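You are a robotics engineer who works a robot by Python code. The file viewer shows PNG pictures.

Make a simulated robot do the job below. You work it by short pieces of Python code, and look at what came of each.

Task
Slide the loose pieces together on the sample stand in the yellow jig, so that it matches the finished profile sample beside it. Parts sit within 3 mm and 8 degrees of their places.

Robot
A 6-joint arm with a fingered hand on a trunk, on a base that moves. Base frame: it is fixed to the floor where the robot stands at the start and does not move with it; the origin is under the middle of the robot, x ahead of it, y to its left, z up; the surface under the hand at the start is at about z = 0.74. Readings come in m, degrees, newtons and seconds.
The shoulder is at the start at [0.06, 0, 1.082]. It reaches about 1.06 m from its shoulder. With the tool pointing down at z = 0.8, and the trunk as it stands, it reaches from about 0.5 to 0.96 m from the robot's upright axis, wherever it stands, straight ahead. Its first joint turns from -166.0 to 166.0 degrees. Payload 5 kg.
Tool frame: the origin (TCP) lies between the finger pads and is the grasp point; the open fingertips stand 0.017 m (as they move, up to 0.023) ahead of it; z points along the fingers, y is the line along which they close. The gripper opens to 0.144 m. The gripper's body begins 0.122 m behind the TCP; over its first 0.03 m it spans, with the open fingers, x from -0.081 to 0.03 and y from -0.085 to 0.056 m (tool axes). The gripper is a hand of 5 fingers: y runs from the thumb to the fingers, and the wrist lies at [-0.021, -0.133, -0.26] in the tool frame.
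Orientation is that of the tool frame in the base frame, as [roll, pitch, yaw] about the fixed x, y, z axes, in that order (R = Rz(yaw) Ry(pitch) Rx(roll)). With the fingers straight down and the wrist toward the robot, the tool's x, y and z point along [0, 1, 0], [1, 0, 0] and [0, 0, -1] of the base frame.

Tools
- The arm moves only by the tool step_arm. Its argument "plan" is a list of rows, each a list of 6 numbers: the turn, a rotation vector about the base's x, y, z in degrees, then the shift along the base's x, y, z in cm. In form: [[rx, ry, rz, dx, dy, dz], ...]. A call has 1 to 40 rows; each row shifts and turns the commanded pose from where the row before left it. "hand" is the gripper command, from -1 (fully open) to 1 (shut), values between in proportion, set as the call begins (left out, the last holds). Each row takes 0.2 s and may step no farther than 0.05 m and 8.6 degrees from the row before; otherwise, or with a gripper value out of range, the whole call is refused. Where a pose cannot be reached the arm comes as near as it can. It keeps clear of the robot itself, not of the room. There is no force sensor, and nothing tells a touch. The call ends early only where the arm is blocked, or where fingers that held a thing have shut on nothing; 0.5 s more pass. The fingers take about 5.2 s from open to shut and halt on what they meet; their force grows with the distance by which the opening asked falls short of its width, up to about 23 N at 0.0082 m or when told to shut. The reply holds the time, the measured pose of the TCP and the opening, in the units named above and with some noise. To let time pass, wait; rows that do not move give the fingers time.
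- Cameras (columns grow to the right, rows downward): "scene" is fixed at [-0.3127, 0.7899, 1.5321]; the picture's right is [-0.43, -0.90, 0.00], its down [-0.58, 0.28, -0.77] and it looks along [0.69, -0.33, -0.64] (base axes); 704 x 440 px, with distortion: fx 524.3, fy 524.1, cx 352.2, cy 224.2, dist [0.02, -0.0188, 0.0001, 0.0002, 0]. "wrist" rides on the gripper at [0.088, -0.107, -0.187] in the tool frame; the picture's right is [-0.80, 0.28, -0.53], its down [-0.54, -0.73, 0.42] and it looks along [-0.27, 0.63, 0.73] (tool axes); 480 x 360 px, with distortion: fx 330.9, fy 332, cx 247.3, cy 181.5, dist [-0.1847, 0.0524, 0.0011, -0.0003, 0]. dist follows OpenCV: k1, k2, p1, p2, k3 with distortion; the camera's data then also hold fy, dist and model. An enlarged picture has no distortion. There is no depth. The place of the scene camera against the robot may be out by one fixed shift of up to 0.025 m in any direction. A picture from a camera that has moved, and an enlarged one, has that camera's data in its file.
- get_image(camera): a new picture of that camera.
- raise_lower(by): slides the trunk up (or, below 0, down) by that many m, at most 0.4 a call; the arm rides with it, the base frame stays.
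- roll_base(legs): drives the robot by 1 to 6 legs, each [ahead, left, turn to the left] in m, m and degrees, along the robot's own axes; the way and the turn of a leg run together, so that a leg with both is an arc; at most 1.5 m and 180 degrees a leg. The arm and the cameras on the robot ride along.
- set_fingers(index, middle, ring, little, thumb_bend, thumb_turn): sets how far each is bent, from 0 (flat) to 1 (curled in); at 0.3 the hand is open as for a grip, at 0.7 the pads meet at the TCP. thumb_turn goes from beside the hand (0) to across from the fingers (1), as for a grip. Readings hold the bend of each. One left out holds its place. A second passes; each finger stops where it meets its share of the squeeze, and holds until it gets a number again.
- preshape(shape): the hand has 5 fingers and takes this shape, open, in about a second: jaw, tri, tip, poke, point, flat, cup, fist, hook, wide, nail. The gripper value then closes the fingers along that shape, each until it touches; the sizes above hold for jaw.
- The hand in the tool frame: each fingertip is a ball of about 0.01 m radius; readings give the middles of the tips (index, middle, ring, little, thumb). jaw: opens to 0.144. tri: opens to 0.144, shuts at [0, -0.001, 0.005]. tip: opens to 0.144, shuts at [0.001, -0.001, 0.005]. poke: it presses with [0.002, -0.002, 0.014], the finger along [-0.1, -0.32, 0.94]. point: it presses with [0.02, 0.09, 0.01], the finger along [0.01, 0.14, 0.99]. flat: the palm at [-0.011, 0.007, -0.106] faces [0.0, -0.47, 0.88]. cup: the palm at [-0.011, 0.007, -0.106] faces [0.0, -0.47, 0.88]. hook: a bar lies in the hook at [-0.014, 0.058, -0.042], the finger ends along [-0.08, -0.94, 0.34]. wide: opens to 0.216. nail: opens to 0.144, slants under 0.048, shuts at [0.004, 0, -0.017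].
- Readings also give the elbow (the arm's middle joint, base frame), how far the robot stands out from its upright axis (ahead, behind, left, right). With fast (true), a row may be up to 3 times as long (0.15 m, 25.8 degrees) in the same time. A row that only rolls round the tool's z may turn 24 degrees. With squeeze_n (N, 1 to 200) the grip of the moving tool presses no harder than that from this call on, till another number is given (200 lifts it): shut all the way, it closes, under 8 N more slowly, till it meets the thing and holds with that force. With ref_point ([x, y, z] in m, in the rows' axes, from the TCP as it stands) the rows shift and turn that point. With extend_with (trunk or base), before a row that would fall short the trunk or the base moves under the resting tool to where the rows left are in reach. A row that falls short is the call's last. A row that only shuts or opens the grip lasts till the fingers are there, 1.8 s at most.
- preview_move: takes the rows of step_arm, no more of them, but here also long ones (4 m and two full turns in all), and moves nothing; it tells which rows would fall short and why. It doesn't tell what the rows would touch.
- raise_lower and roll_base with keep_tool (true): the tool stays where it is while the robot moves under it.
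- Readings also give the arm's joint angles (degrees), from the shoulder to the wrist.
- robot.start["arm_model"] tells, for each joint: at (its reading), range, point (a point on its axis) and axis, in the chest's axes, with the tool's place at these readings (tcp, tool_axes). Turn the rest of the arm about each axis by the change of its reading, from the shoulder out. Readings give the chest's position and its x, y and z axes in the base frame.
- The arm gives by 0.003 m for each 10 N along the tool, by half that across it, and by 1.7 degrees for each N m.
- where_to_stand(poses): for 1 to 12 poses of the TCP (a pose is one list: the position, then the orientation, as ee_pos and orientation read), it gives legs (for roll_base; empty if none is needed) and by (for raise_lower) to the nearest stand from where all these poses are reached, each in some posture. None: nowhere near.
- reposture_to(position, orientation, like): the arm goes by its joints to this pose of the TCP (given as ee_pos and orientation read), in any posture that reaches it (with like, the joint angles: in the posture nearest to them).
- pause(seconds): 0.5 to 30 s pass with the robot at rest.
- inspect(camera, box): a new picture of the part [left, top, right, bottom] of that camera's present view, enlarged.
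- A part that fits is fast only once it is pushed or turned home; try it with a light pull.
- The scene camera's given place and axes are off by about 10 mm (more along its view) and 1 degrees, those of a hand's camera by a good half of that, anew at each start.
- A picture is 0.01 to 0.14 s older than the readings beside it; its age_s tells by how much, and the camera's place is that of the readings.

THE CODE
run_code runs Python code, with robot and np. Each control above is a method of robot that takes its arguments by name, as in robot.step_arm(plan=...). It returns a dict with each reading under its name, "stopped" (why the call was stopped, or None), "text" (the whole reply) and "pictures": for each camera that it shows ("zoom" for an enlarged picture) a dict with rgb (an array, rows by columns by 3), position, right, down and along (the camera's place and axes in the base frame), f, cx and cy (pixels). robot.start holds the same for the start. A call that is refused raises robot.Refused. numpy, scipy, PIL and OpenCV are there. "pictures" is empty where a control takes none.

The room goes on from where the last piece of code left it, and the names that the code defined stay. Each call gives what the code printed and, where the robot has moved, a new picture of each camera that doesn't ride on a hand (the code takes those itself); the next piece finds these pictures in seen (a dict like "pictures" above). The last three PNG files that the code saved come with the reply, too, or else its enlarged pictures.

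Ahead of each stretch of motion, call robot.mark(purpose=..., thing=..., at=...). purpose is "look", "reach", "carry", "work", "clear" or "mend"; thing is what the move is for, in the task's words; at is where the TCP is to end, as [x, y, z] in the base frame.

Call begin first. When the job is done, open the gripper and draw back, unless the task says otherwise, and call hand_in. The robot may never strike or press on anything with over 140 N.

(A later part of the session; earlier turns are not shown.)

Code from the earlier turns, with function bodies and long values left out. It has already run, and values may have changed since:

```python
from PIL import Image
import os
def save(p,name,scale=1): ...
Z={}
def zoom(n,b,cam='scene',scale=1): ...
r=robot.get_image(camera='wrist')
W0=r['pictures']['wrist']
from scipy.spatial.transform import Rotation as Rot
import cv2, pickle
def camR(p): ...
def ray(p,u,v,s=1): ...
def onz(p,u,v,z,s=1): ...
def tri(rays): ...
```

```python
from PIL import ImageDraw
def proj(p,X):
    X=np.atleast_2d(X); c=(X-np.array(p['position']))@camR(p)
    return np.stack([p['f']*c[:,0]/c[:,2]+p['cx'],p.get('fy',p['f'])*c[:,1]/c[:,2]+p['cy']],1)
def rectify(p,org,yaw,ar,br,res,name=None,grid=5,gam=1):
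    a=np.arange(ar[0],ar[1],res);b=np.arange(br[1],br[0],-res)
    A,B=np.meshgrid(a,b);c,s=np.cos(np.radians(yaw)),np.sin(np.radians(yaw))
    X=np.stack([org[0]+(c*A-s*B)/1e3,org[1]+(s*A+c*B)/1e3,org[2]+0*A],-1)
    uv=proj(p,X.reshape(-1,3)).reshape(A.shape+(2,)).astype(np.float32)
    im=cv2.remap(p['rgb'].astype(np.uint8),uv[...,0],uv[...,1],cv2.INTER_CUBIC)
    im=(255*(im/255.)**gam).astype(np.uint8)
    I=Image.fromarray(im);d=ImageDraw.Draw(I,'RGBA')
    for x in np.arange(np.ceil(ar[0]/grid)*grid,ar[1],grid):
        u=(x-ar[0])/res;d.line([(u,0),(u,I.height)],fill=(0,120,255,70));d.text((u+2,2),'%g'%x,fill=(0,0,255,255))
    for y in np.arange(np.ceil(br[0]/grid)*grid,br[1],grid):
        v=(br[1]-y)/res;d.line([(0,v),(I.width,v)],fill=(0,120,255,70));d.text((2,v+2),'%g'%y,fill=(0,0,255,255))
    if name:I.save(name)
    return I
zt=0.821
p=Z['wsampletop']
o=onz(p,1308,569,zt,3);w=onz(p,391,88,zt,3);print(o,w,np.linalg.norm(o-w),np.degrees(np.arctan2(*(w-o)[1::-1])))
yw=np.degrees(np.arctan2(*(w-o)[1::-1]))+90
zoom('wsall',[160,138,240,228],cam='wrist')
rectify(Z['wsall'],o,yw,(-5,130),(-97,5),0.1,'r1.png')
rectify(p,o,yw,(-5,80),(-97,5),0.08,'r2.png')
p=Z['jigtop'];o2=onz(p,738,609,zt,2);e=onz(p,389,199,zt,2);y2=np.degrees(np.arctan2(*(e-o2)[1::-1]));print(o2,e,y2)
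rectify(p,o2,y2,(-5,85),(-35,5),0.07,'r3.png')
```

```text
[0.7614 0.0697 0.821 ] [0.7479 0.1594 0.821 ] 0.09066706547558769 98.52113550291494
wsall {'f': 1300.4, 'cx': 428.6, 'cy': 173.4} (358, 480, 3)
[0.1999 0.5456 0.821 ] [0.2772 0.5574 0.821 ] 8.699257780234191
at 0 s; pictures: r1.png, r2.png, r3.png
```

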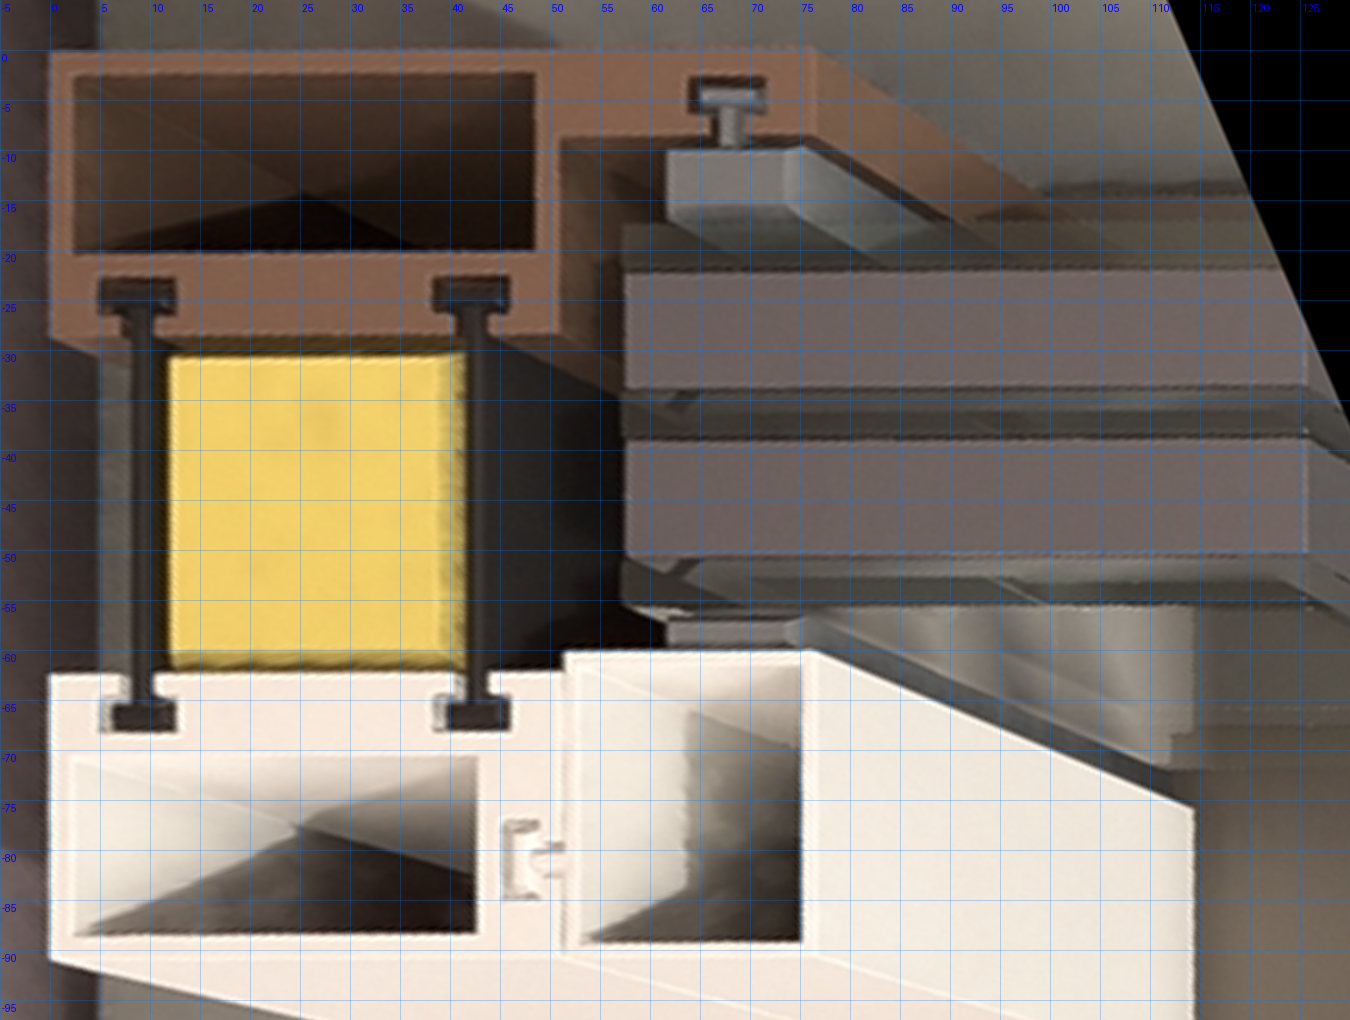

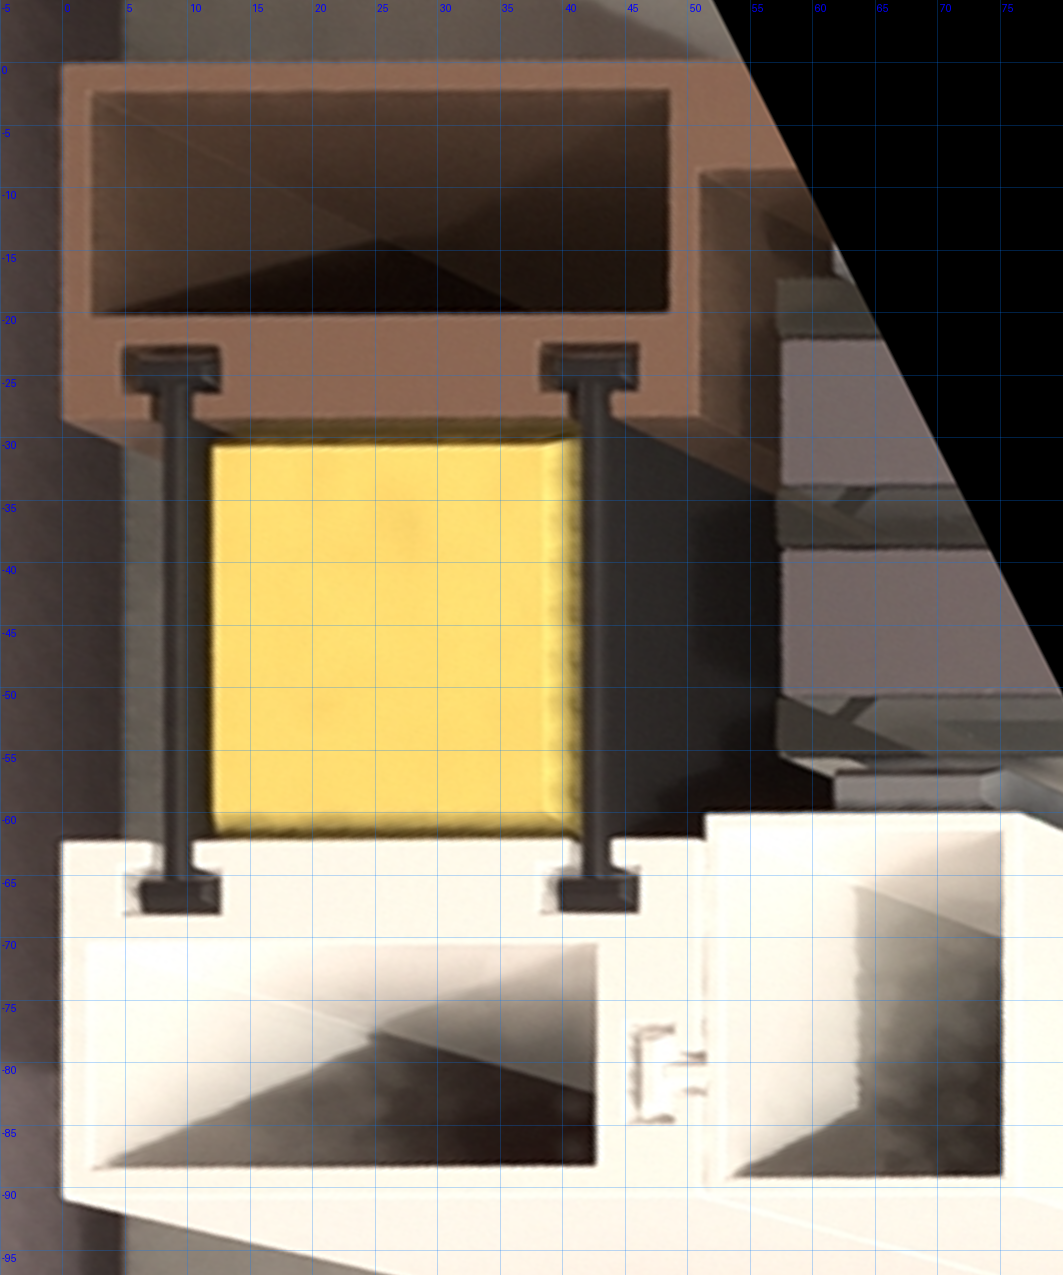

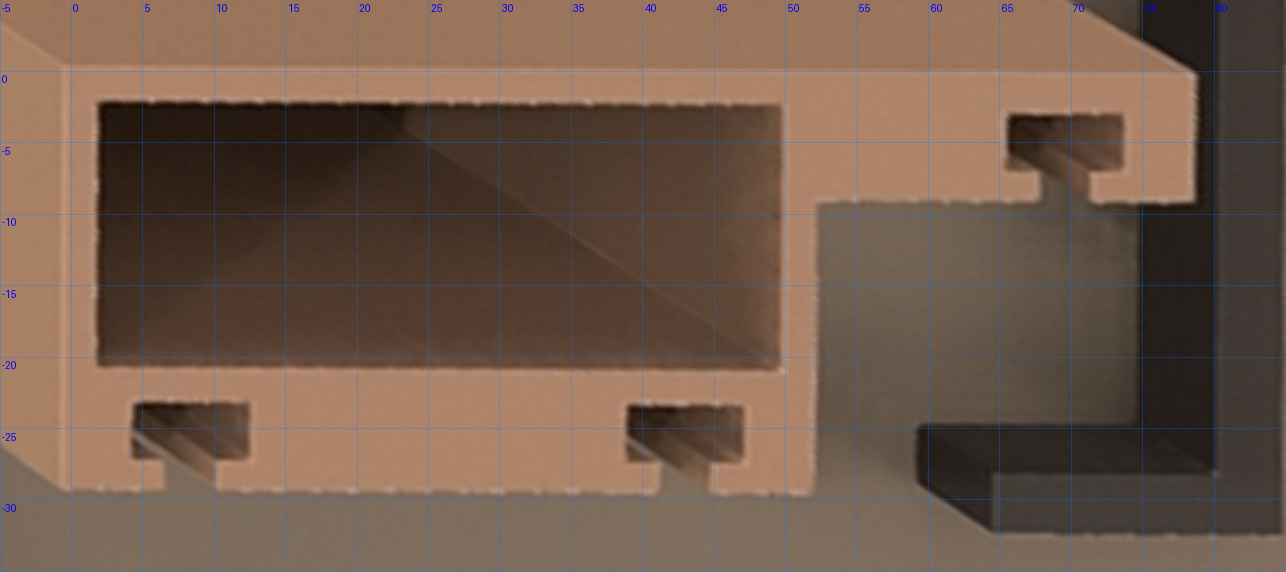

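```python
import time
t=time.time()
rs=[robot.get_image(camera='wrist') for i in range(12)]
print(time.time()-t, rs[0].keys())
print(rs[0]['text'])
P=np.array([r['pictures']['wrist']['position'] for r in rs]);print(P.mean(0),P.std(0))
Rv=np.array([(Rot.from_matrix(camR(r['pictures']['wrist']))*Rot.from_matrix(camR(rs[0]['pictures']['wrist'])).inv()).as_rotvec(degrees=True) for r in rs]);print(Rv.std(0))
t=time.time()
r=robot.inspect(camera='scene',box=[0,0,117,73]);print(time.time()-t,r['text'],{k:v for k,v in r['pictures']['zoom'].items() if k!='rgb'})
print(os.cpu_count(), cv2.__version__)
print([m for m in dir(robot) if not m.startswith('_')])
```

```text
4.8741044998168945 dict_keys(['stopped', 'text', 'taken', 'pictures'])
taken
[0.4078 0.1854 1.2253] [0. 0. 0.]
[0. 0. 0.]
0.5940124988555908 6.05 times; it has an f, cx and cy of its own {'position': array([-0.3127,  0.7899,  1.5321]), 'right': array([-0.4299, -0.9029,  0.    ]), 'down': array([-0.5794,  0.2758, -0.767 ]), 'along': array([ 0.6925, -0.3297, -0.6417]), 'f': 3172.0, 'cx': 2120.7, 'cy': 1351.1, 'age_s': 0.023}
2 4.12.0
['Refused', 'start']
at 0 s; pictures: 030_zoom.png
```

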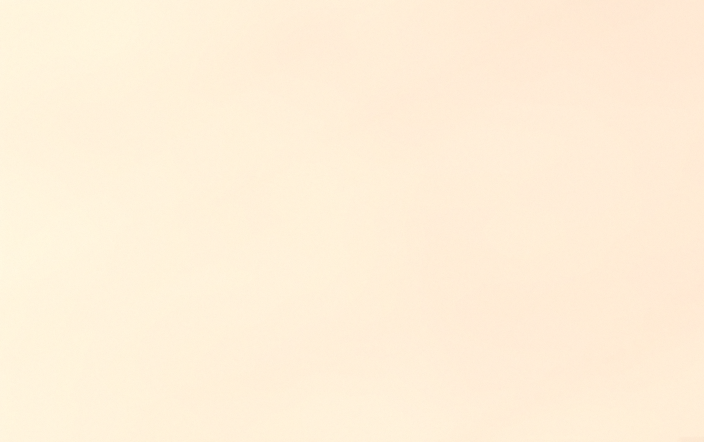

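```python
CAM={'scene':dict(W=704,H=440,f=524.3,cx=352.2,cy=224.2),'wrist':dict(W=480,H=360,f=330.9,cx=247.3,cy=181.5)}
def mosaic(cam,box=None,k=6,ov=0.06):
    C=CAM[cam]
    if box is None: box=[0,0,C['W'],C['H']]
    box=[max(0,box[0]),max(0,box[1]),min(C['W'],box[2]),min(C['H'],box[3])]
    tw,th=int(C['W']/k),int(C['H']/k)
    def starts(a,b,t,M):
        if b-a<=t:
            return [int(np.clip((a+b-t)/2,0,M-t))]
        n=int(np.ceil((b-a-t)/(t*(1-ov))))+1
        return [int(round(x)) for x in np.linspace(a,b-t,n)]
    T=[]
    for y in starts(box[1],box[3],th,C['H']):
        for x in starts(box[0],box[2],tw,C['W']):
            T.append(robot.inspect(camera=cam,box=[x,y,x+tw,y+th])['pictures']['zoom'])
    F=C['f']*k
    ex=np.array([[(0-t['cx'])/t['f'],(0-t['cy'])/t['f'],(t['rgb'].shape[1]-1-t['cx'])/t['f'],(t['rgb'].shape[0]-1-t['cy'])/t['f']] for t in T])
    x0,y0=ex[:,0].min(),ex[:,1].min();x1,y1=ex[:,2].max(),ex[:,3].max()
    Wd,Hd=int((x1-x0)*F)+1,int((y1-y0)*F)+1;cx,cy=-x0*F,-y0*F
    acc=np.zeros((Hd,Wd,3),np.float32);ws=np.zeros((Hd,Wd),np.float32)
    for t,e in zip(T,ex):
        s=F/t['f'];h,w=t['rgb'].shape[:2]
        u0,v0=max(0,int(e[0]*F+cx)),max(0,int(e[1]*F+cy));u1,v1=min(Wd,int(e[2]*F+cx)+2),min(Hd,int(e[3]*F+cy)+2)
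        M=np.array([[s,0,cx-s*t['cx']-u0],[0,s,cy-s*t['cy']-v0]])
        wt=np.outer(np.minimum(np.arange(h),np.arange(h)[::-1]).clip(0,30)+.01,np.minimum(np.arange(w),np.arange(w)[::-1]).clip(0,30)+.01).astype(np.float32)
        a=cv2.warpAffine(t['rgb'].astype(np.float32),M,(u1-u0,v1-v0),flags=cv2.INTER_CUBIC,borderMode=cv2.BORDER_REPLICATE)
        b=cv2.warpAffine(wt,M,(u1-u0,v1-v0))
        acc[v0:v1,u0:u1]+=a*b[...,None];ws[v0:v1,u0:u1]+=b
    out={k_:np.array(T[0][k_]) for k_ in('position','right','down','along')}
    out.update(rgb=np.clip(acc/np.maximum(ws,1e-6)[...,None],0,255).astype(np.uint8),f=F,cx=cx,cy=cy,cam=cam,mask=ws>1e-5)
    return out
t=time.time()
S0=mosaic('scene',[60,90,704,440]);print(time.time()-t,S0['rgb'].shape)
V={}
V['w0']=mosaic('wrist',None,k=3);print(time.time()-t,V['w0']['rgb'].shape)
V['w0']['read']={k:v for k,v in robot.start.items() if k!='pictures'}
save(S0,'S0.png',0.4);save(V['w0'],'w0.png',0.7)
```

```text
21.900293111801147 (2099, 3845, 3)
27.262590646743774 (1257, 1682, 3)
at 0 s; pictures: S0.png, w0.png
```

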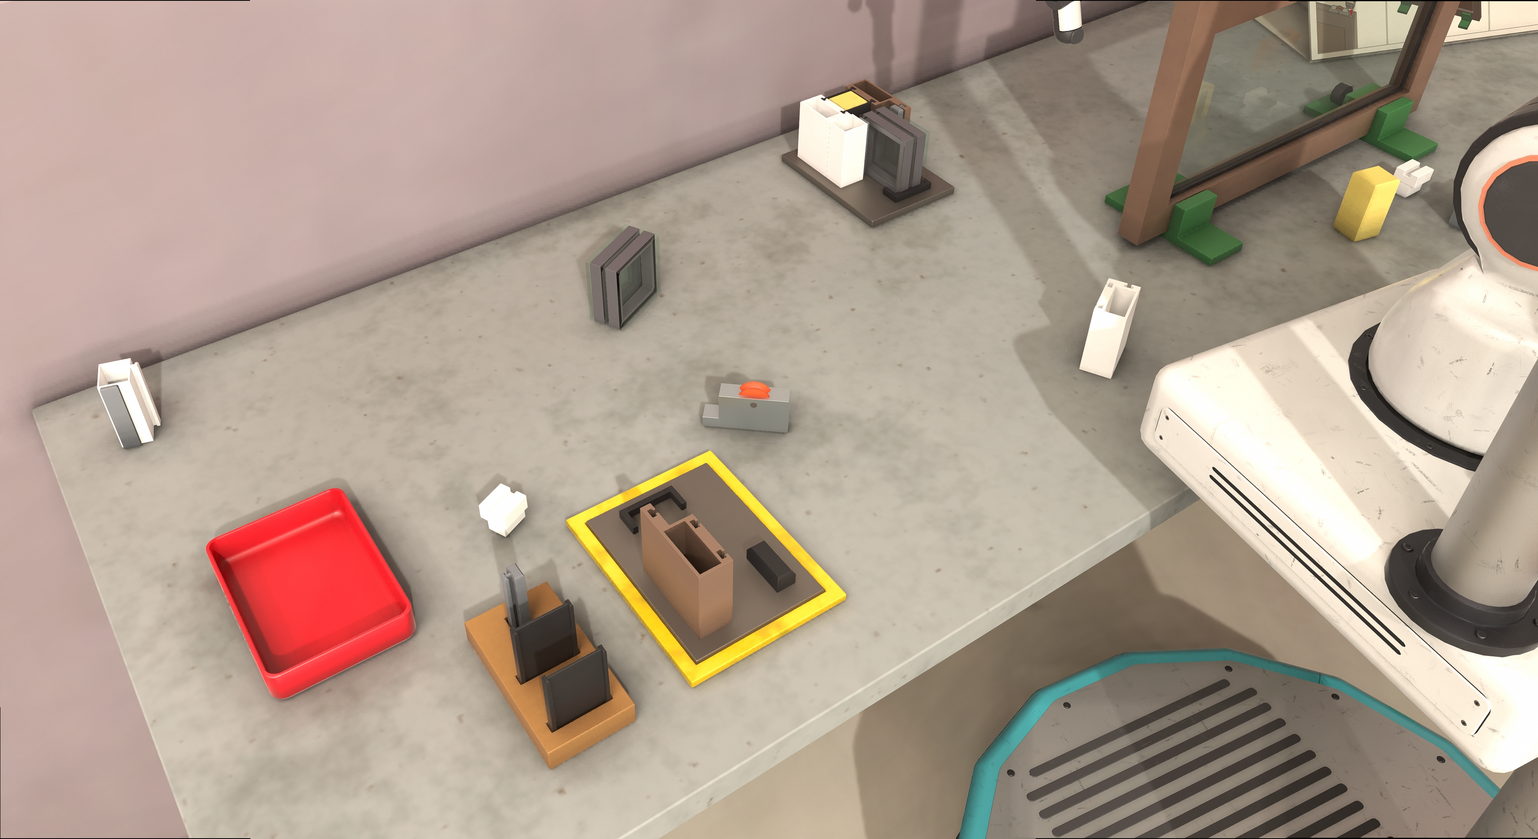

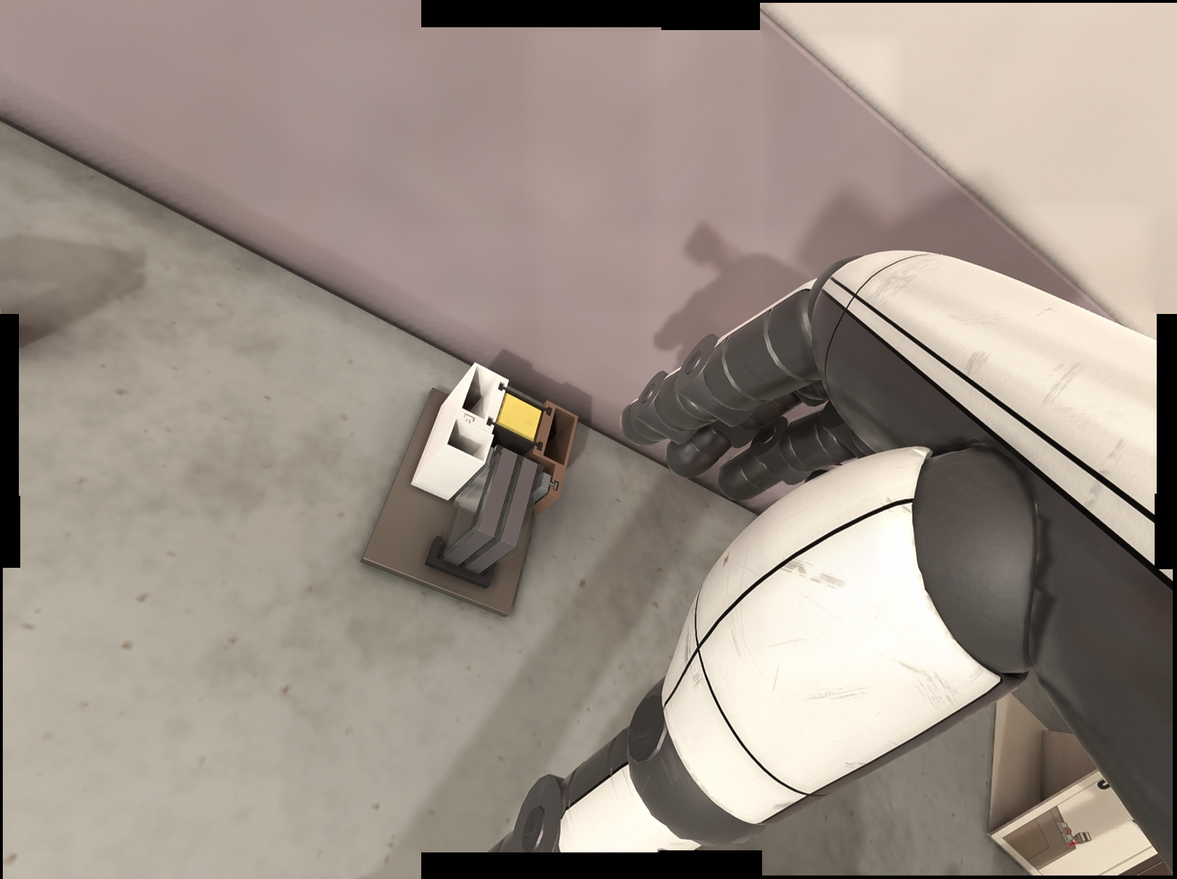

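```python
rectify(S0,[0,0,0.74],0,(0,900),(-500,1050),1.2,'map.png',grid=100)
for n,uv in dict(wall1=(33,410),wall2=(1130,8),edge1=(620,830),edge2=(1160,505),sashb=(1137,246),sashb2=(1413,97)).items(): print(n,onz(S0,*uv,0.74,0.4))
# sash top
o,d=ray(Z['sign'],168,306);b=onz(S0,1137,246,0.745,0.4);t=np.dot(b[:2]-o[:2],d[:2])/np.dot(d[:2],d[:2]);print(b,o+t*d)
zz=(o+t*d)[2];print(onz(Z['sign'],639,134,zz),onz(Z['sign'],131,293,zz))
def height(p,uvb,uvt,z0,s=1):
    b=onz(p,*uvb,z0,s);o,d=ray(p,*uvt,s);t=np.dot(b[:2]-o[:2],d[:2])/np.dot(d[:2],d[:2]);return b,o+t*d
print('white',height(Z['white2'],(522,610),(604,292),0.74,1.5))
print('foam',height(Z['foam'],(358,581),(472,279),0.74,1.5))
print('glass',height(Z['glass'],(495,604),(476,298),0.74,1.5))
print('bead',height(Z['white1'],(654,553),(520,222),0.74,1.5))
print('brown',height(Z['jig'],(345,336),(343,242),0.748))
rectify(S0,[0.1999,0.5456,0.751],8.6,(-25,150),(-110,20),0.14,'r3.png',grid=10)
```

```text
wall1 [0.6888 0.9799 0.74  ]
wall2 [ 0.9002 -0.4563  0.74  ]
edge1 [0.0913 0.6548 0.74  ]
edge2 [0.161  0.1368 0.74  ]
sashb [ 0.4557 -0.0899  0.74  ]
sashb2 [ 0.5537 -0.6105  0.74  ]
[ 0.4509 -0.0844  0.745 ] [ 0.4539 -0.0817  1.0362]
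[ 0.5242 -0.5715  1.0362] [ 0.477  -0.0744  1.0362]
white (array([0.3027, 0.0715, 0.74  ]), array([0.3037, 0.0724, 0.812 ]))
foam (array([ 0.3629, -0.3028,  0.74  ]), array([ 0.3644, -0.3019,  0.8113]))
glass (array([0.5646, 0.4571, 0.74  ]), array([0.5648, 0.4576, 0.8108]))
bead (array([0.6013, 0.8866, 0.74  ]), array([0.6013, 0.8871, 0.8119]))
brown (array([0.2001, 0.5439, 0.748 ]), array([0.2006, 0.5448, 0.8197]))
at 0 s; pictures: map.png, r3.png
```

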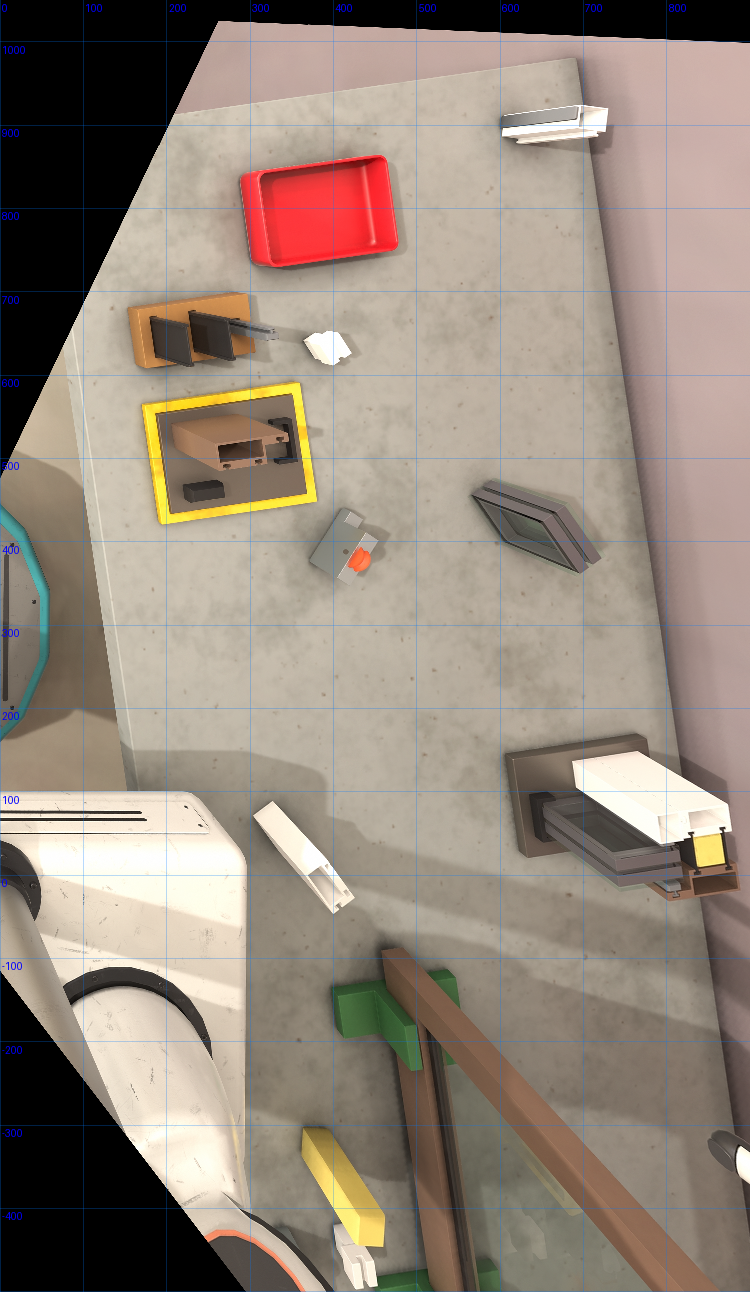

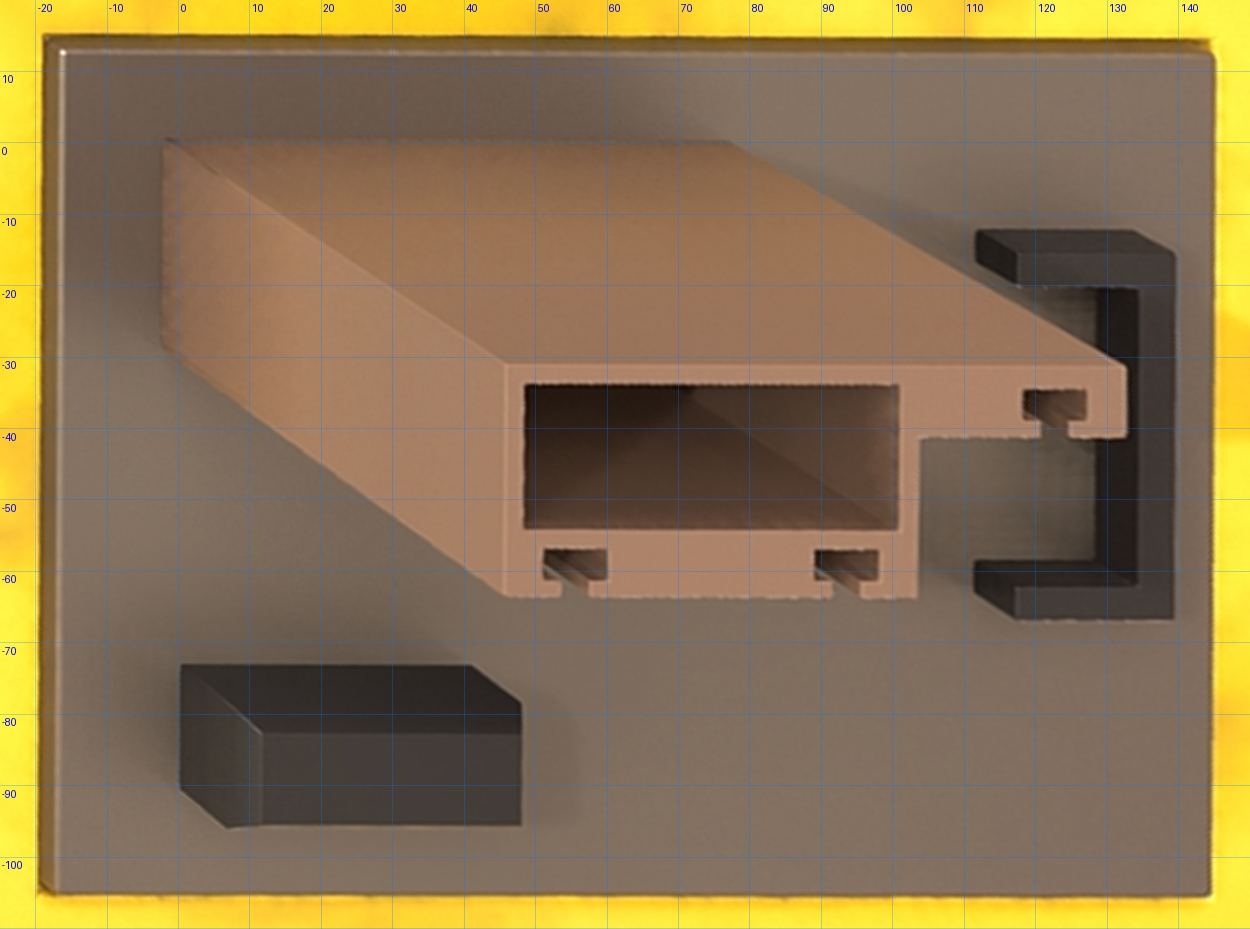

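```python
PAR={'scene':np.zeros(6),'he':np.zeros(6),'zt':np.array([740.])}   # deg, mm
PRI={'scene':(np.zeros(6),np.array([1,1,1,20,20,20.])),'he':(np.zeros(6),np.array([.6,.6,.6,5,5,6.])),'zt':(np.array([740.]),np.array([5.]))}
def addpar(n,v,s):
    v=np.atleast_1d(np.array(v,float));PAR[n]=v.copy();PRI[n]=(v.copy(),np.ones_like(v)*s)
def rv(d): return cv2.Rodrigues(np.radians(np.array(d,float)))[0]
def addview(n,p,sr=0.12,sp=0.5):
    V[n]=p;p['R0']=camR(p);p['p0']=np.array(p['position'])*1e3;p['name']=n
    if p['cam']=='wrist':
        addpar('n_'+n,np.zeros(6),np.array([sr]*3+[sp]*3));p['tcp']=np.array(p['read']['ee_pos'])*1e3
def campose(n,P=None):
    P=P or PAR;p=V[n]
    if p['cam']=='scene':
        q=P['scene'];return rv(q[:3])@p['R0'],p['p0']+q[3:]
    h=P['he'];q=P['n_'+n]
    R=p['R0']@rv(h[:3]);t=p['p0']+p['R0']@h[3:]
    N=rv(q[:3]);return N@R,p['tcp']+N@(t-p['tcp'])+q[3:]
def pj(n,X,P=None,cp=None):
    R,t=cp or campose(n,P);p=V[n];c=(np.atleast_2d(X)-t)@R
    return c[:,:2]/c[:,2:]*p['f']+[p['cx'],p['cy']]
def rays(n,uv,P=None):
    R,t=campose(n,P);p=V[n];uv=np.atleast_2d(uv)
    d=np.c_[(uv-[p['cx'],p['cy']])/p['f'],np.ones(len(uv))]@R.T
    return t,d/np.linalg.norm(d,axis=1)[:,None]
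def bp(n,uv,z,P=None):
    t,d=rays(n,uv,P);return t+d*((z-t[2])/d[:,2])[:,None]
addview('S0',S0);addview('w0',V['w0'])
def tabimg(n,xr,yr,res):
    xs=np.arange(*xr,res);ys=np.arange(*yr,res);A,B=np.meshgrid(xs,ys)
    X=np.stack([A,B,0*A+PAR['zt'][0]],-1).reshape(-1,3);R,t=campose(n)
    front=(((X-t)@R)[:,2]>50).reshape(A.shape)
    uv=pj(n,X).reshape(A.shape+(2,)).astype(np.float32)
    src=V[n]['rgb'];
    if V[n]['cam']=='wrist': src=cv2.GaussianBlur(src,(0,0),0.35*V[n]['f']/500)
    im=cv2.remap(src,uv[...,0],uv[...,1],cv2.INTER_LINEAR).astype(np.float32)
    m=(cv2.remap(V[n]['mask'].astype(np.uint8),uv[...,0],uv[...,1],cv2.INTER_NEAREST)>0)&front
    g=np.log(im[...,1]+im[...,2]+10)
    hp=cv2.GaussianBlur(g,(0,0),0.6/res)-cv2.GaussianBlur(g,(0,0),3.0/res)
    sm=cv2.GaussianBlur(g,(0,0),0.5/res);gr=np.hypot(*np.gradient(sm))/res
    bad=(gr>0.13)|~m
    bad=cv2.dilate(bad.astype(np.uint8),np.ones((int(10/res),)*2,np.uint8))>0
    hp[bad]=0
    return hp,~bad,im
OBS={}
def tabmatch(n,ref='S0',rad=4,res=0.6,win=26,thr=0.72,xr=(110,860),yr=(-480,970),show=False):
    a,ma,ia=tabimg(n,xr,yr,res);b,mb,ib=tabimg(ref,xr,yr,res)
    h=int(win/res/2);r=int(rad/res);out=[]
    for i in range(h+r,a.shape[0]-h-r,int(h*1.4)):
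        for j in range(h+r,a.shape[1]-h-r,int(h*1.4)):
            if ma[i-h:i+h+1,j-h:j+h+1].mean()<0.95 or mb[i-h:i+h+1,j-h:j+h+1].mean()<0.9: continue
            c=cv2.matchTemplate(b[i-h-r:i+h+r+1,j-h-r:j+h+r+1],a[i-h:i+h+1,j-h:j+h+1],cv2.TM_CCOEFF_NORMED)
            y,x=np.unravel_index(c.argmax(),c.shape)
            if c[y,x]<thr or min(x,y)==0 or x==c.shape[1]-1 or y==c.shape[0]-1: continue
            g=np.array([c[y,x+1]-c[y,x-1],c[y+1,x]-c[y-1,x]])/2
            hxy=(c[y+1,x+1]+c[y-1,x-1]-c[y+1,x-1]-c[y-1,x+1])/4
            H=np.array([[c[y,x+1]+c[y,x-1]-2*c[y,x],hxy],[hxy,c[y+1,x]+c[y-1,x]-2*c[y,x]]])
            ev=np.linalg.eigvalsh(-H)
            if ev[0]<0.3*ev[1]: continue
            dx,dy=-np.linalg.solve(H,g)
            out.append([xr[0]+j*res,yr[0]+i*res,(x+dx-r)*res,(y+dy-r)*res,c[y,x]])
    out=np.array(out)
    if len(out)<6: print(n,'few',len(out));return out
    Hm,inl=cv2.findHomography(out[:,:2],out[:,:2]+out[:,2:4],cv2.RANSAC,0.7);N=len(out);out=out[inl[:,0]>0]
    z=np.full(len(out),PAR['zt'][0])
    OBS[('tab',n,ref)]=dict(type='tab',a=n,b=ref,ua=pj(n,np.c_[out[:,:2],z]),ub=pj(ref,np.c_[out[:,:2]+out[:,2:4],z]),sig=0.2)
    print(n,'matches',len(out),'of',N,'mean shift',out[:,2:4].mean(0),'ncc',out[:,4].mean())
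    return out
o=tabmatch('w0',rad=35,win=40,thr=0.5,xr=(400,860),yr=(-100,500));print(o[::4])
```

```text
w0 matches 105 of 106 mean shift [-0.2577 -2.2664] ncc 0.9152982462020147
[[592.6    -45.4     -1.2441  -9.1405   0.9667]
 [703.     -45.4      0.6283  -9.0712   0.9   ]
 [592.6    -17.8     -0.9868  -7.6015   0.9117]
 [509.8      9.8     -2.3073  -6.5735   0.9034]
 [509.8     37.4     -2.3865  -5.8339   0.9429]
 [482.2     65.      -2.7625  -5.1018   0.9572]
 [592.6     65.      -0.6085  -5.4423   0.8636]
 [537.4     92.6     -1.6158  -4.244    0.9342]
 [509.8    120.2     -2.0307  -3.5987   0.9561]
 [482.2    147.8     -2.1065  -2.519    0.9022]
 [454.6    175.4     -2.3761  -1.9117   0.9559]
 [565.     175.4     -0.8753  -2.0967   0.9555]
 [454.6    203.      -2.268   -0.9256   0.9265]
 [565.     203.      -0.8969  -1.164    0.8963]
 [675.4    203.       0.9989  -1.4892   0.9345]
 [454.6    230.6     -2.097   -0.2028   0.9323]
 [592.6    230.6     -0.3301  -0.4808   0.9534]
 [703.     230.6      1.4844  -1.1951   0.9563]
 [509.8    258.2     -1.1642   0.0311   0.9574]
 [620.2    258.2      0.2389   0.0905   0.9612]
 [730.6    258.2      2.0342  -0.6905   0.8616]
 [592.6    285.8     -0.0732   0.757    0.9637]
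 [703.     285.8      1.783    0.7427   0.9422]
 [592.6    313.4      0.1135   1.4578   0.9505]
 [703.     313.4      1.92     1.3566   0.9424]
 [647.8    341.       0.9103   2.1604   0.9155]
 [730.6    423.8      2.2506   3.8523   0.9391]]
at 0 s; pictures: none, as the robot has not moved
```

```python
for k,v in dict(H=70,L=51.2,Wd=28.6,wall=2.3,LL=77,lipT=8.7,sa=8.8,sg=68.1,cw=8,cd=3.8,nw=3.4,nd=2.3,gap=33.8,sb=9.7,
   bk_c=0.35,bk_h1=9.5,bk_h2=13,bk_ch=2.5,cl_a0=110.5,cl_a1=127,cl_a2=132,cl_b=36.5,cl_wi=40.5,cl_wo=50,cl_h=8,
   gl_l=69,gl_t=38.4,gl_p=4.7,gl_h=70,bd_l=25,bd_w=30.6,bd_wall=1.5,bd_h=70,fo_a=29.4,fo_b=32.5,fo_h=70,fo_c=1.2,fo_ch=3).items(): addpar('d_'+k,v,1.5)
class DD:
    def __init__(s,P,log=None): s.P=P;s.log=log
    def __getattr__(s,k):
        if s.log is not None: s.log.add('d_'+k)
        return float(s.P['d_'+k][0])
def rect(a0,a1,b0,b1): return [(a0,b0),(a1,b0),(a1,b1),(a0,b1)]
def ring(p,z): return [[(*p[i],z),(*p[(i+1)%len(p)],z)] for i in range(len(p))]
def prism(polys,z0,z1,bottom=True):
    E=[]
    for p in polys:
        E+=ring(p,z1)+[[(*q,z0),(*q,z1)] for q in p]
        if bottom:E+=ring(p,z0)
    return E,[(polys,z0,z1)]
def slot(d): # along, depth
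    return [(-d.nw/2,0),(-d.nw/2,d.nd),(-d.cw/2,d.nd),(-d.cw/2,d.nd+d.cd),(d.cw/2,d.nd+d.cd),(d.cw/2,d.nd),(d.nw/2,d.nd),(d.nw/2,0)]
def m_brown(d):
    s=slot(d)
    o=[(0,0),(0,-d.Wd)]+[(d.sa+u,-d.Wd+v) for u,v in s]+[(d.L-d.sa+u,-d.Wd+v) for u,v in s]+[(d.L,-d.Wd),(d.L,-d.lipT)]+[(d.sg+u,-d.lipT+v) for u,v in s]+[(d.LL,-d.lipT),(d.LL,0)]
    return prism([o,rect(d.wall,d.L-d.wall,-d.Wd+d.lipT,-d.wall)],0,d.H)
def m_clip(d):
    b=-d.cl_b;i=d.cl_wi/2;o=d.cl_wo/2
    return prism([[(d.cl_a0,b+o),(d.cl_a0,b+i),(d.cl_a1,b+i),(d.cl_a1,b-i),(d.cl_a0,b-i),(d.cl_a0,b-o),(d.cl_a2,b-o),(d.cl_a2,b+o)]],0,d.cl_h)
def m_block(d):
    c=d.bk_c;r=[d.wall+c,d.L-d.lipT-c,-2*d.Wd-d.gap+d.wall+c,-d.Wd-d.gap-d.lipT-c];k=d.bk_ch
    p=rect(*r);q=rect(r[0]+k,r[1]-k,r[2]+k,r[3]-k)
    E,O=prism([p],0,d.bk_h1)
    E+=ring(q,d.bk_h2)+[[(*u,d.bk_h1),(*v,d.bk_h2)] for u,v in zip(p,q)]
    return E,O+[([q],0,d.bk_h2)]
def join(*ms): return sum([m[0] for m in ms],[]),sum([m[1] for m in ms],[])
def m_jig(d): return join(m_brown(d),m_clip(d),m_block(d))
def m_white(d): # origin: middle of its footprint
    s=slot(d);l=d.L/2;w=d.Wd/2
    o=[(-l,w),(-l,-w),(l,-w)]+[(l-v,-w+d.sb+u) for u,v in s]+[(l,w)]+[(l-d.sa-u,w-v) for u,v in s]+[(-l+d.sa-u,w-v) for u,v in s]
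    return prism([o,rect(-l+d.wall,l-d.lipT,-w+d.wall,w-d.lipT)],0,d.H)
def m_glass(d): # only the two opaque spacers
    l=d.gl_l/2;t=d.gl_t/2;p=d.gl_p
    return join(prism([rect(-l,l,p/2,t-p)],0,d.gl_h),prism([rect(-l,l,-t+p,-p/2)],0,d.gl_h))
def m_foam(d):
    a=d.fo_a/2;b=d.fo_b/2;k=d.fo_c;p=rect(-a,a,-b,b);q=rect(-a+k,a-k,-b+k,b-k)
    E=ring(q,d.fo_h)+ring(p,d.fo_ch)+[[(*u,d.fo_ch),(*u,d.fo_h-d.fo_ch)] for u in p]
    return E,[([p],d.fo_ch,d.fo_h-d.fo_ch),([q],0,d.fo_h)]
MOD=dict(jig=m_jig,brown=m_brown,white=m_white,glass=m_glass,foam=m_foam)
OBJ={}
def addobj(n,model,pose,tilt=1e-3,sp=30,parent=None):
    OBJ[n]=dict(model=model,parent=parent);addpar('o_'+n,list(pose)+[0,0][:6-len(pose)],np.array([sp,sp,sp,20,tilt,tilt]))
def objpose(n,P=None):
    P=P or PAR;q=P['o_'+n];R=rv([0,0,q[3]])@rv([q[4],q[5],0]);t=q[:3]
    pa=OBJ[n]['parent']
    if pa=='table': t=t+[0,0,P['zt'][0]]
    elif pa: R0,t0=objpose(pa,P);R,t=R0@R,R0@t+t0
    return R,t
def ontable(n,model,x,y,yaw):
    addobj(n,model,[x,y,0,yaw],parent='table');PRI['o_'+n][1][2]=0.1
def inpoly(p,Q):
    p=np.array(p);a=p[None];b=np.roll(p,-1,0)[None];x=Q[:,None,0];y=Q[:,None,1]
    with np.errstate(all='ignore'):
        return (((a[...,1]>y)!=(b[...,1]>y))&(x<(b[...,0]-a[...,0])*(y-a[...,1])/(b[...,1]-a[...,1])+a[...,0])).sum(1)%2==1
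def hidden(X,C,objs):
    h=np.zeros(len(X),bool)
    for n in objs:
        R,t=objpose(n);x=(X-t)@R;c=(C-t)@R;D=c-x;D/=np.linalg.norm(D,axis=1)[:,None];x=x+D*0.25
        for polys,z0,z1 in MOD[OBJ[n]['model']](DD(PAR))[1]:
            s=(z1-x[:,2])/D[:,2];Q=x+D*s[:,None];ins=np.zeros(len(X),bool)
            for p in polys:
                ins^=inpoly(p,Q);a=np.array(p);e=np.roll(a,-1,0)-a
                w=a[None]-x[:,None,:2];den=D[:,None,0]*e[None,:,1]-D[:,None,1]*e[None,:,0]+1e-12
                tt=(w[...,0]*e[None,:,1]-w[...,1]*e[None,:,0])/den;u=(w[...,0]*D[:,None,1]-w[...,1]*D[:,None,0])/den
                z=x[:,None,2]+tt*D[:,None,2];h|=((tt>0)&(u>=0)&(u<=1)&(z>z0)&(z<z1)).any(1)
            h|=ins&(s>0)
    return h
def wedges(n,P=None):
    P=P or PAR;R,t=objpose(n,P);return np.array(MOD[OBJ[n]['model']](DD(P))[0],float)@R.T+t
def samples(v,n,step,margin):
    E=wedges(n);U=pj(v,E.reshape(-1,3)).reshape(-1,2,2);I=[];T=[]
    for i,u in enumerate(U):
        l=np.linalg.norm(u[1]-u[0])
        if l<2*margin+1 or l>5000: continue
        k=max(1,int((l-2*margin)/step));tt=(margin+(np.arange(k)+.5)*(l-2*margin)/k)/l
        I+=[i]*k;T+=list(tt)
    I=np.array(I);T=np.array(T);X=E[I,0]+(E[I,1]-E[I,0])*T[:,None];uv=pj(v,X)
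    h,w=V[v]['mask'].shape
    ok=~hidden(X,campose(v)[1],set([n]+V[v].get('objs',[])))&(uv[:,0]>8)&(uv[:,1]>8)&(uv[:,0]<w-9)&(uv[:,1]<h-9)
    ok[ok]&=V[v]['mask'][uv[ok,1].astype(int),uv[ok,0].astype(int)]
    d=U[I,1]-U[I,0];d/=np.linalg.norm(d,axis=1)[:,None]
    return I[ok],uv[ok],d[ok],X[ok]
def findedges(v,n,w=4,thr=1.5,sig=1.0,step=9,keep=None):
    I,uv,d,X=samples(v,n,step,4)
    if len(I)==0: OBS.pop(('edge',v,n),None);return 0
    nr=np.c_[-d[:,1],d[:,0]];s=np.arange(-w-1,w+1.01,0.25);al=np.linspace(-3,3,7)
    G=(uv[:,None,None]+nr[:,None,None]*s[None,:,None,None]+d[:,None,None]*al[None,None,:,None]).astype(np.float32).reshape(len(I),-1,2)
    x0,y0=np.maximum(0,G.reshape(-1,2).min(0).astype(int)-4);x1,y1=G.reshape(-1,2).max(0).astype(int)+5
    im=cv2.GaussianBlur(V[v]['rgb'][y0:y1,x0:x1].astype(np.float32),(0,0),0.7)
    pr=cv2.remap(im,G[...,0]-np.float32(x0),G[...,1]-np.float32(y0),cv2.INTER_CUBIC).reshape(len(I),len(s),7,3).mean(2)
    g=np.linalg.norm(pr[:,4:]-pr[:,:-4],axis=2)/np.sqrt(3);sc=s[2:-2]
    pk=(g[:,1:-1]>=g[:,2:])&(g[:,1:-1]>g[:,:-2]);sc=sc[1:-1];gg=g[:,1:-1]
    score=gg*pk*np.exp(-0.5*(sc/(0.8*w))**2);j=score.argmax(1);ar=np.arange(len(I))
    ok=(gg[ar,j]>thr)&pk[ar,j]&(gg[ar,j]>0.45*g.max(1))
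    if keep is not None: ok&=keep(I,uv,X)
    OBS[('edge',v,n)]=dict(type='edge',v=v,n=n,I=I[ok],uv=(uv+nr*sc[j][:,None])[ok],sig=sig*np.sqrt(1+(5/np.maximum(gg[ar,j][ok],1e-3))**2))
    return ok.sum()
def res1(o,P):
    if o['type']=='tab':
        z=P['zt'][0];return ((bp(o['a'],o['ua'],z,P)-bp(o['b'],o['ub'],z,P))[:,:2]).ravel()/o['sig']
    if o['type']=='edge':
        U=pj(o['v'],wedges(o['n'],P).reshape(-1,3),P).reshape(-1,2,2)[o['I']];d=U[:,1]-U[:,0];d/=np.linalg.norm(d,axis=1)[:,None]
        e=o['uv']-U[:,0];return (e[:,1]*d[:,0]-e[:,0]*d[:,1])/o['sig']
    if o['type']=='pt':
        R,t=objpose(o['n'],P);return (pj(o['v'],np.array(o['X'](DD(P)))@R.T+t,P)-o['uv']).ravel()/o['sig']
    if o['type']=='fn': return o['fn'](P)
def vdeps(v): return {'scene'} if V[v]['cam']=='scene' else {'he','n_'+v}
def odeps(n):
    s={'o_'+n};pa=OBJ[n]['parent']
    return s|({'zt'} if pa=='table' else odeps(pa) if pa else set())
def deps(o):
    if o['type']=='fn': return set(o['deps'])
    if o['type']=='tab': return vdeps(o['a'])|vdeps(o['b'])|{'zt'}
    s=set();MOD[OBJ[o['n']]['model']](DD(PAR,s));return s|vdeps(o['v'])|odeps(o['n'])
SD={}
def solve(free=None,obs=None,it=6,verbose=False):
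    O=[OBS[k] for k in (obs or OBS)];D=[deps(o) for o in O]
    free=[k for k in PAR if any(k in d for d in D)] if free is None else list(free)
    off=dict(zip(free,np.cumsum([0]+[len(PAR[k]) for k in free])));N=sum(len(PAR[k]) for k in free)
    for _ in range(it):
        A=np.zeros((N,N));b=np.zeros(N)
        for k in free:
            i=np.arange(off[k],off[k]+len(PAR[k]));A[i,i]+=1/PRI[k][1]**2;b[i]-=(PAR[k]-PRI[k][0])/PRI[k][1]**2
        for o,d in zip(O,D):
            ks=[k for k in free if k in d]
            if not ks: continue
            r=res1(o,PAR);J=[];ix=[]
            if len(r)==0: continue
            for k in ks:
                for j in range(len(PAR[k])):
                    PAR[k][j]+=1e-4;J.append((res1(o,PAR)-r)/1e-4);PAR[k][j]-=1e-4;ix.append(off[k]+j)
            J=np.array(J).T;c=max(0.8 if o['type']=='edge' else 2,2*np.median(abs(r)));w=1/(1+(r/c)**2) if o['type']!='fn' else np.ones(len(r))
            A[np.ix_(ix,ix)]+=J.T@(J*w[:,None]);b[ix]-=J.T@(w*r)
        x=np.linalg.solve(A,b)
        for k in free: PAR[k]+=x[off[k]:off[k]+len(PAR[k])]
        if abs(x).max()<2e-3: break
    sd=np.sqrt(np.diag(np.linalg.inv(A)))
    for k in free: SD[k]=sd[off[k]:off[k]+len(PAR[k])]
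def rep(*ks):
    for k in ks: print(k,np.round(PAR[k],2),'+-',np.round(SD.get(k,0),2))
def rms(f=lambda k:True):
    print('; '.join('%s/%s n%d %.2f'%(k[1],k[2],len(res1(o,PAR)),1.48*np.median(abs(res1(o,PAR)*o.get('sig',1)))) for k,o in OBS.items() if f(k) and len(res1(o,PAR))))
def dims(): print({k[2:]:round(float(v[0]),2) for k,v in PAR.items() if k[:2]=='d_'})
def overlay(v,objs,name=None,size=900,pad=30,box=None,draw=True,gam=1):
    S=[samples(v,n,5,0)[1] for n in objs];U=np.concatenate(S);h,w=V[v]['mask'].shape
    if box is None: box=[*(U.min(0)-pad),*(U.max(0)+pad)]
    x0,y0,x1,y1=max(0,int(box[0])),max(0,int(box[1])),min(w,int(box[2])),min(h,int(box[3]));s=size/max(x1-x0,y1-y0)
    im=cv2.resize(V[v]['rgb'][y0:y1,x0:x1],None,fx=s,fy=s,interpolation=cv2.INTER_CUBIC)
    im=(255*(im/255.)**gam).astype(np.uint8)
    if draw:
        for u,c in zip(S,[(0,255,0),(255,0,0),(0,128,255),(255,0,255),(0,255,255)]*2):
            for q in ((u-[x0,y0]+.5)*s-.5): cv2.circle(im,(int(q[0]*16),int(q[1]*16)),12,c,-1,cv2.LINE_AA,4)
    if name: Image.fromarray(im).save(name)
    return im
def sheet(ims,name):
    h=max(i.shape[0] for i in ims);Image.fromarray(np.concatenate([np.pad(i,((0,h-i.shape[0]),(0,4),(0,0))) for i in ims],1)).save(name)
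def z2v(z,v,uvs,s):
    u=(np.array(uvs,float)+.5)/s-.5;return (u-[Z[z]['cx'],Z[z]['cy']])/Z[z]['f']*V[v]['f']+[V[v]['cx'],V[v]['cy']]
def click(v,n,X,uv): OBS[('pt',v,n)]=dict(type='pt',v=v,n=n,X=X,uv=np.array(uv,float),sig=1.5)
solve();tabmatch('w0');solve();rep('scene','he','zt');rms()
addobj('jig','jig',[200,545,748,8.6]);ontable('white0','white',330,60,-54);addobj('samp','brown',[761,70,748,188.5])
addobj('sampw','white',[25.6,-76.7,0,0],parent='samp',sp=1);PRI['o_sampw'][1][2]=0.1
click('S0','jig',lambda d:[(0,0,d.H),(d.LL,0,d.H),(0,-d.Wd,d.H),(d.L,-d.Wd,d.H),(d.LL,0,0)],z2v('jigtop','S0',[(738,611),(389,199),(941,507),(703,232),(408,564)],2))
click('S0','white0',lambda d:[(-d.L/2,d.Wd/2,0),(-d.L/2,-d.Wd/2,0),(d.L/2,-d.Wd/2,d.H),(d.L/2,d.Wd/2,d.H)],z2v('white2','S0',[(354,557),(522,610),(681,123),(512,74)],1.5))
click('S0','samp',lambda d:[(0,0,d.H),(0,-d.Wd,d.H),(d.LL,0,d.H)],z2v('sampletop','S0',[(695,85),(546,135),(1031,294)],2))
click('w0','samp',lambda d:[(0,0,d.H),(0,-d.Wd,d.H),(d.L,-d.Wd,d.H)],z2v('wsampletop','w0',[(1308,569),(1032,424),(905,896)],3))
solve(it=15);rep('scene','he','zt','o_jig','o_white0','o_samp');rms();dims()
sheet([overlay('S0',['jig'],size=700),overlay('S0',['white0'],size=700)],'a.png')
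```

```text
w0 matches 362 of 363 mean shift [-0.0313 -0.0199] ncc 0.9308613046427459
scene [  0.23  -0.56   0.32  21.22 -27.71 -29.5 ] +- [ 0.01  0.01  0.48 10.69  9.94  7.22]
he [ 0.15  0.43  0.16 -3.03  1.03  0.65] +- [0.28 0.23 0.36 4.87 4.82 5.09]
zt [744.23] +- [4.62]
w0/S0 n724 0.10
scene [  0.23  -0.56   0.32  17.41 -24.89 -27.07] +- [0.01 0.01 0.47 9.05 8.79 5.89]
he [ 0.15  0.43  0.16 -2.67  0.87 -0.48] +- [0.27 0.23 0.35 4.59 4.59 4.78]
zt [743.06] +- [4.15]
o_jig [208.81 534.13 750.66   8.41   0.    -0.  ] +- [7.4  6.21 6.91 0.6  0.   0.  ]
o_white0 [337.14  65.57  -0.   -53.54  -0.    -0.  ] +- [5.21 4.97 0.1  0.73 0.   0.  ]
o_samp [763.3   68.44 751.64 188.53  -0.    -0.  ] +- [6.16 5.92 4.19 0.78 0.   0.  ]
w0/S0 n724 0.10; S0/jig n10 0.55; S0/white0 n8 0.20; S0/samp n6 0.41; w0/samp n6 0.07
{'H': 69.31, 'L': 51.01, 'Wd': 28.58, 'wall': 2.3, 'LL': 77.0, 'lipT': 8.7, 'sa': 8.8, 'sg': 68.1, 'cw': 8.0, 'cd': 3.8, 'nw': 3.4, 'nd': 2.3, 'gap': 33.8, 'sb': 9.7, 'bk_c': 0.35, 'bk_h1': 9.5, 'bk_h2': 13.0, 'bk_ch': 2.5, 'cl_a0': 110.5, 'cl_a1': 127.0, 'cl_a2': 132.0, 'cl_b': 36.5, 'cl_wi': 40.5, 'cl_wo': 50.0, 'cl_h': 8.0, 'gl_l': 69.0, 'gl_t': 38.4, 'gl_p': 4.7, 'gl_h': 70.0, 'bd_l': 25.0, 'bd_w': 30.6, 'bd_wall': 1.5, 'bd_h': 70.0, 'fo_a': 29.4, 'fo_b': 32.5, 'fo_h': 70.0, 'fo_c': 1.2, 'fo_ch': 3.0}
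at 0 s; pictures: a.png
```

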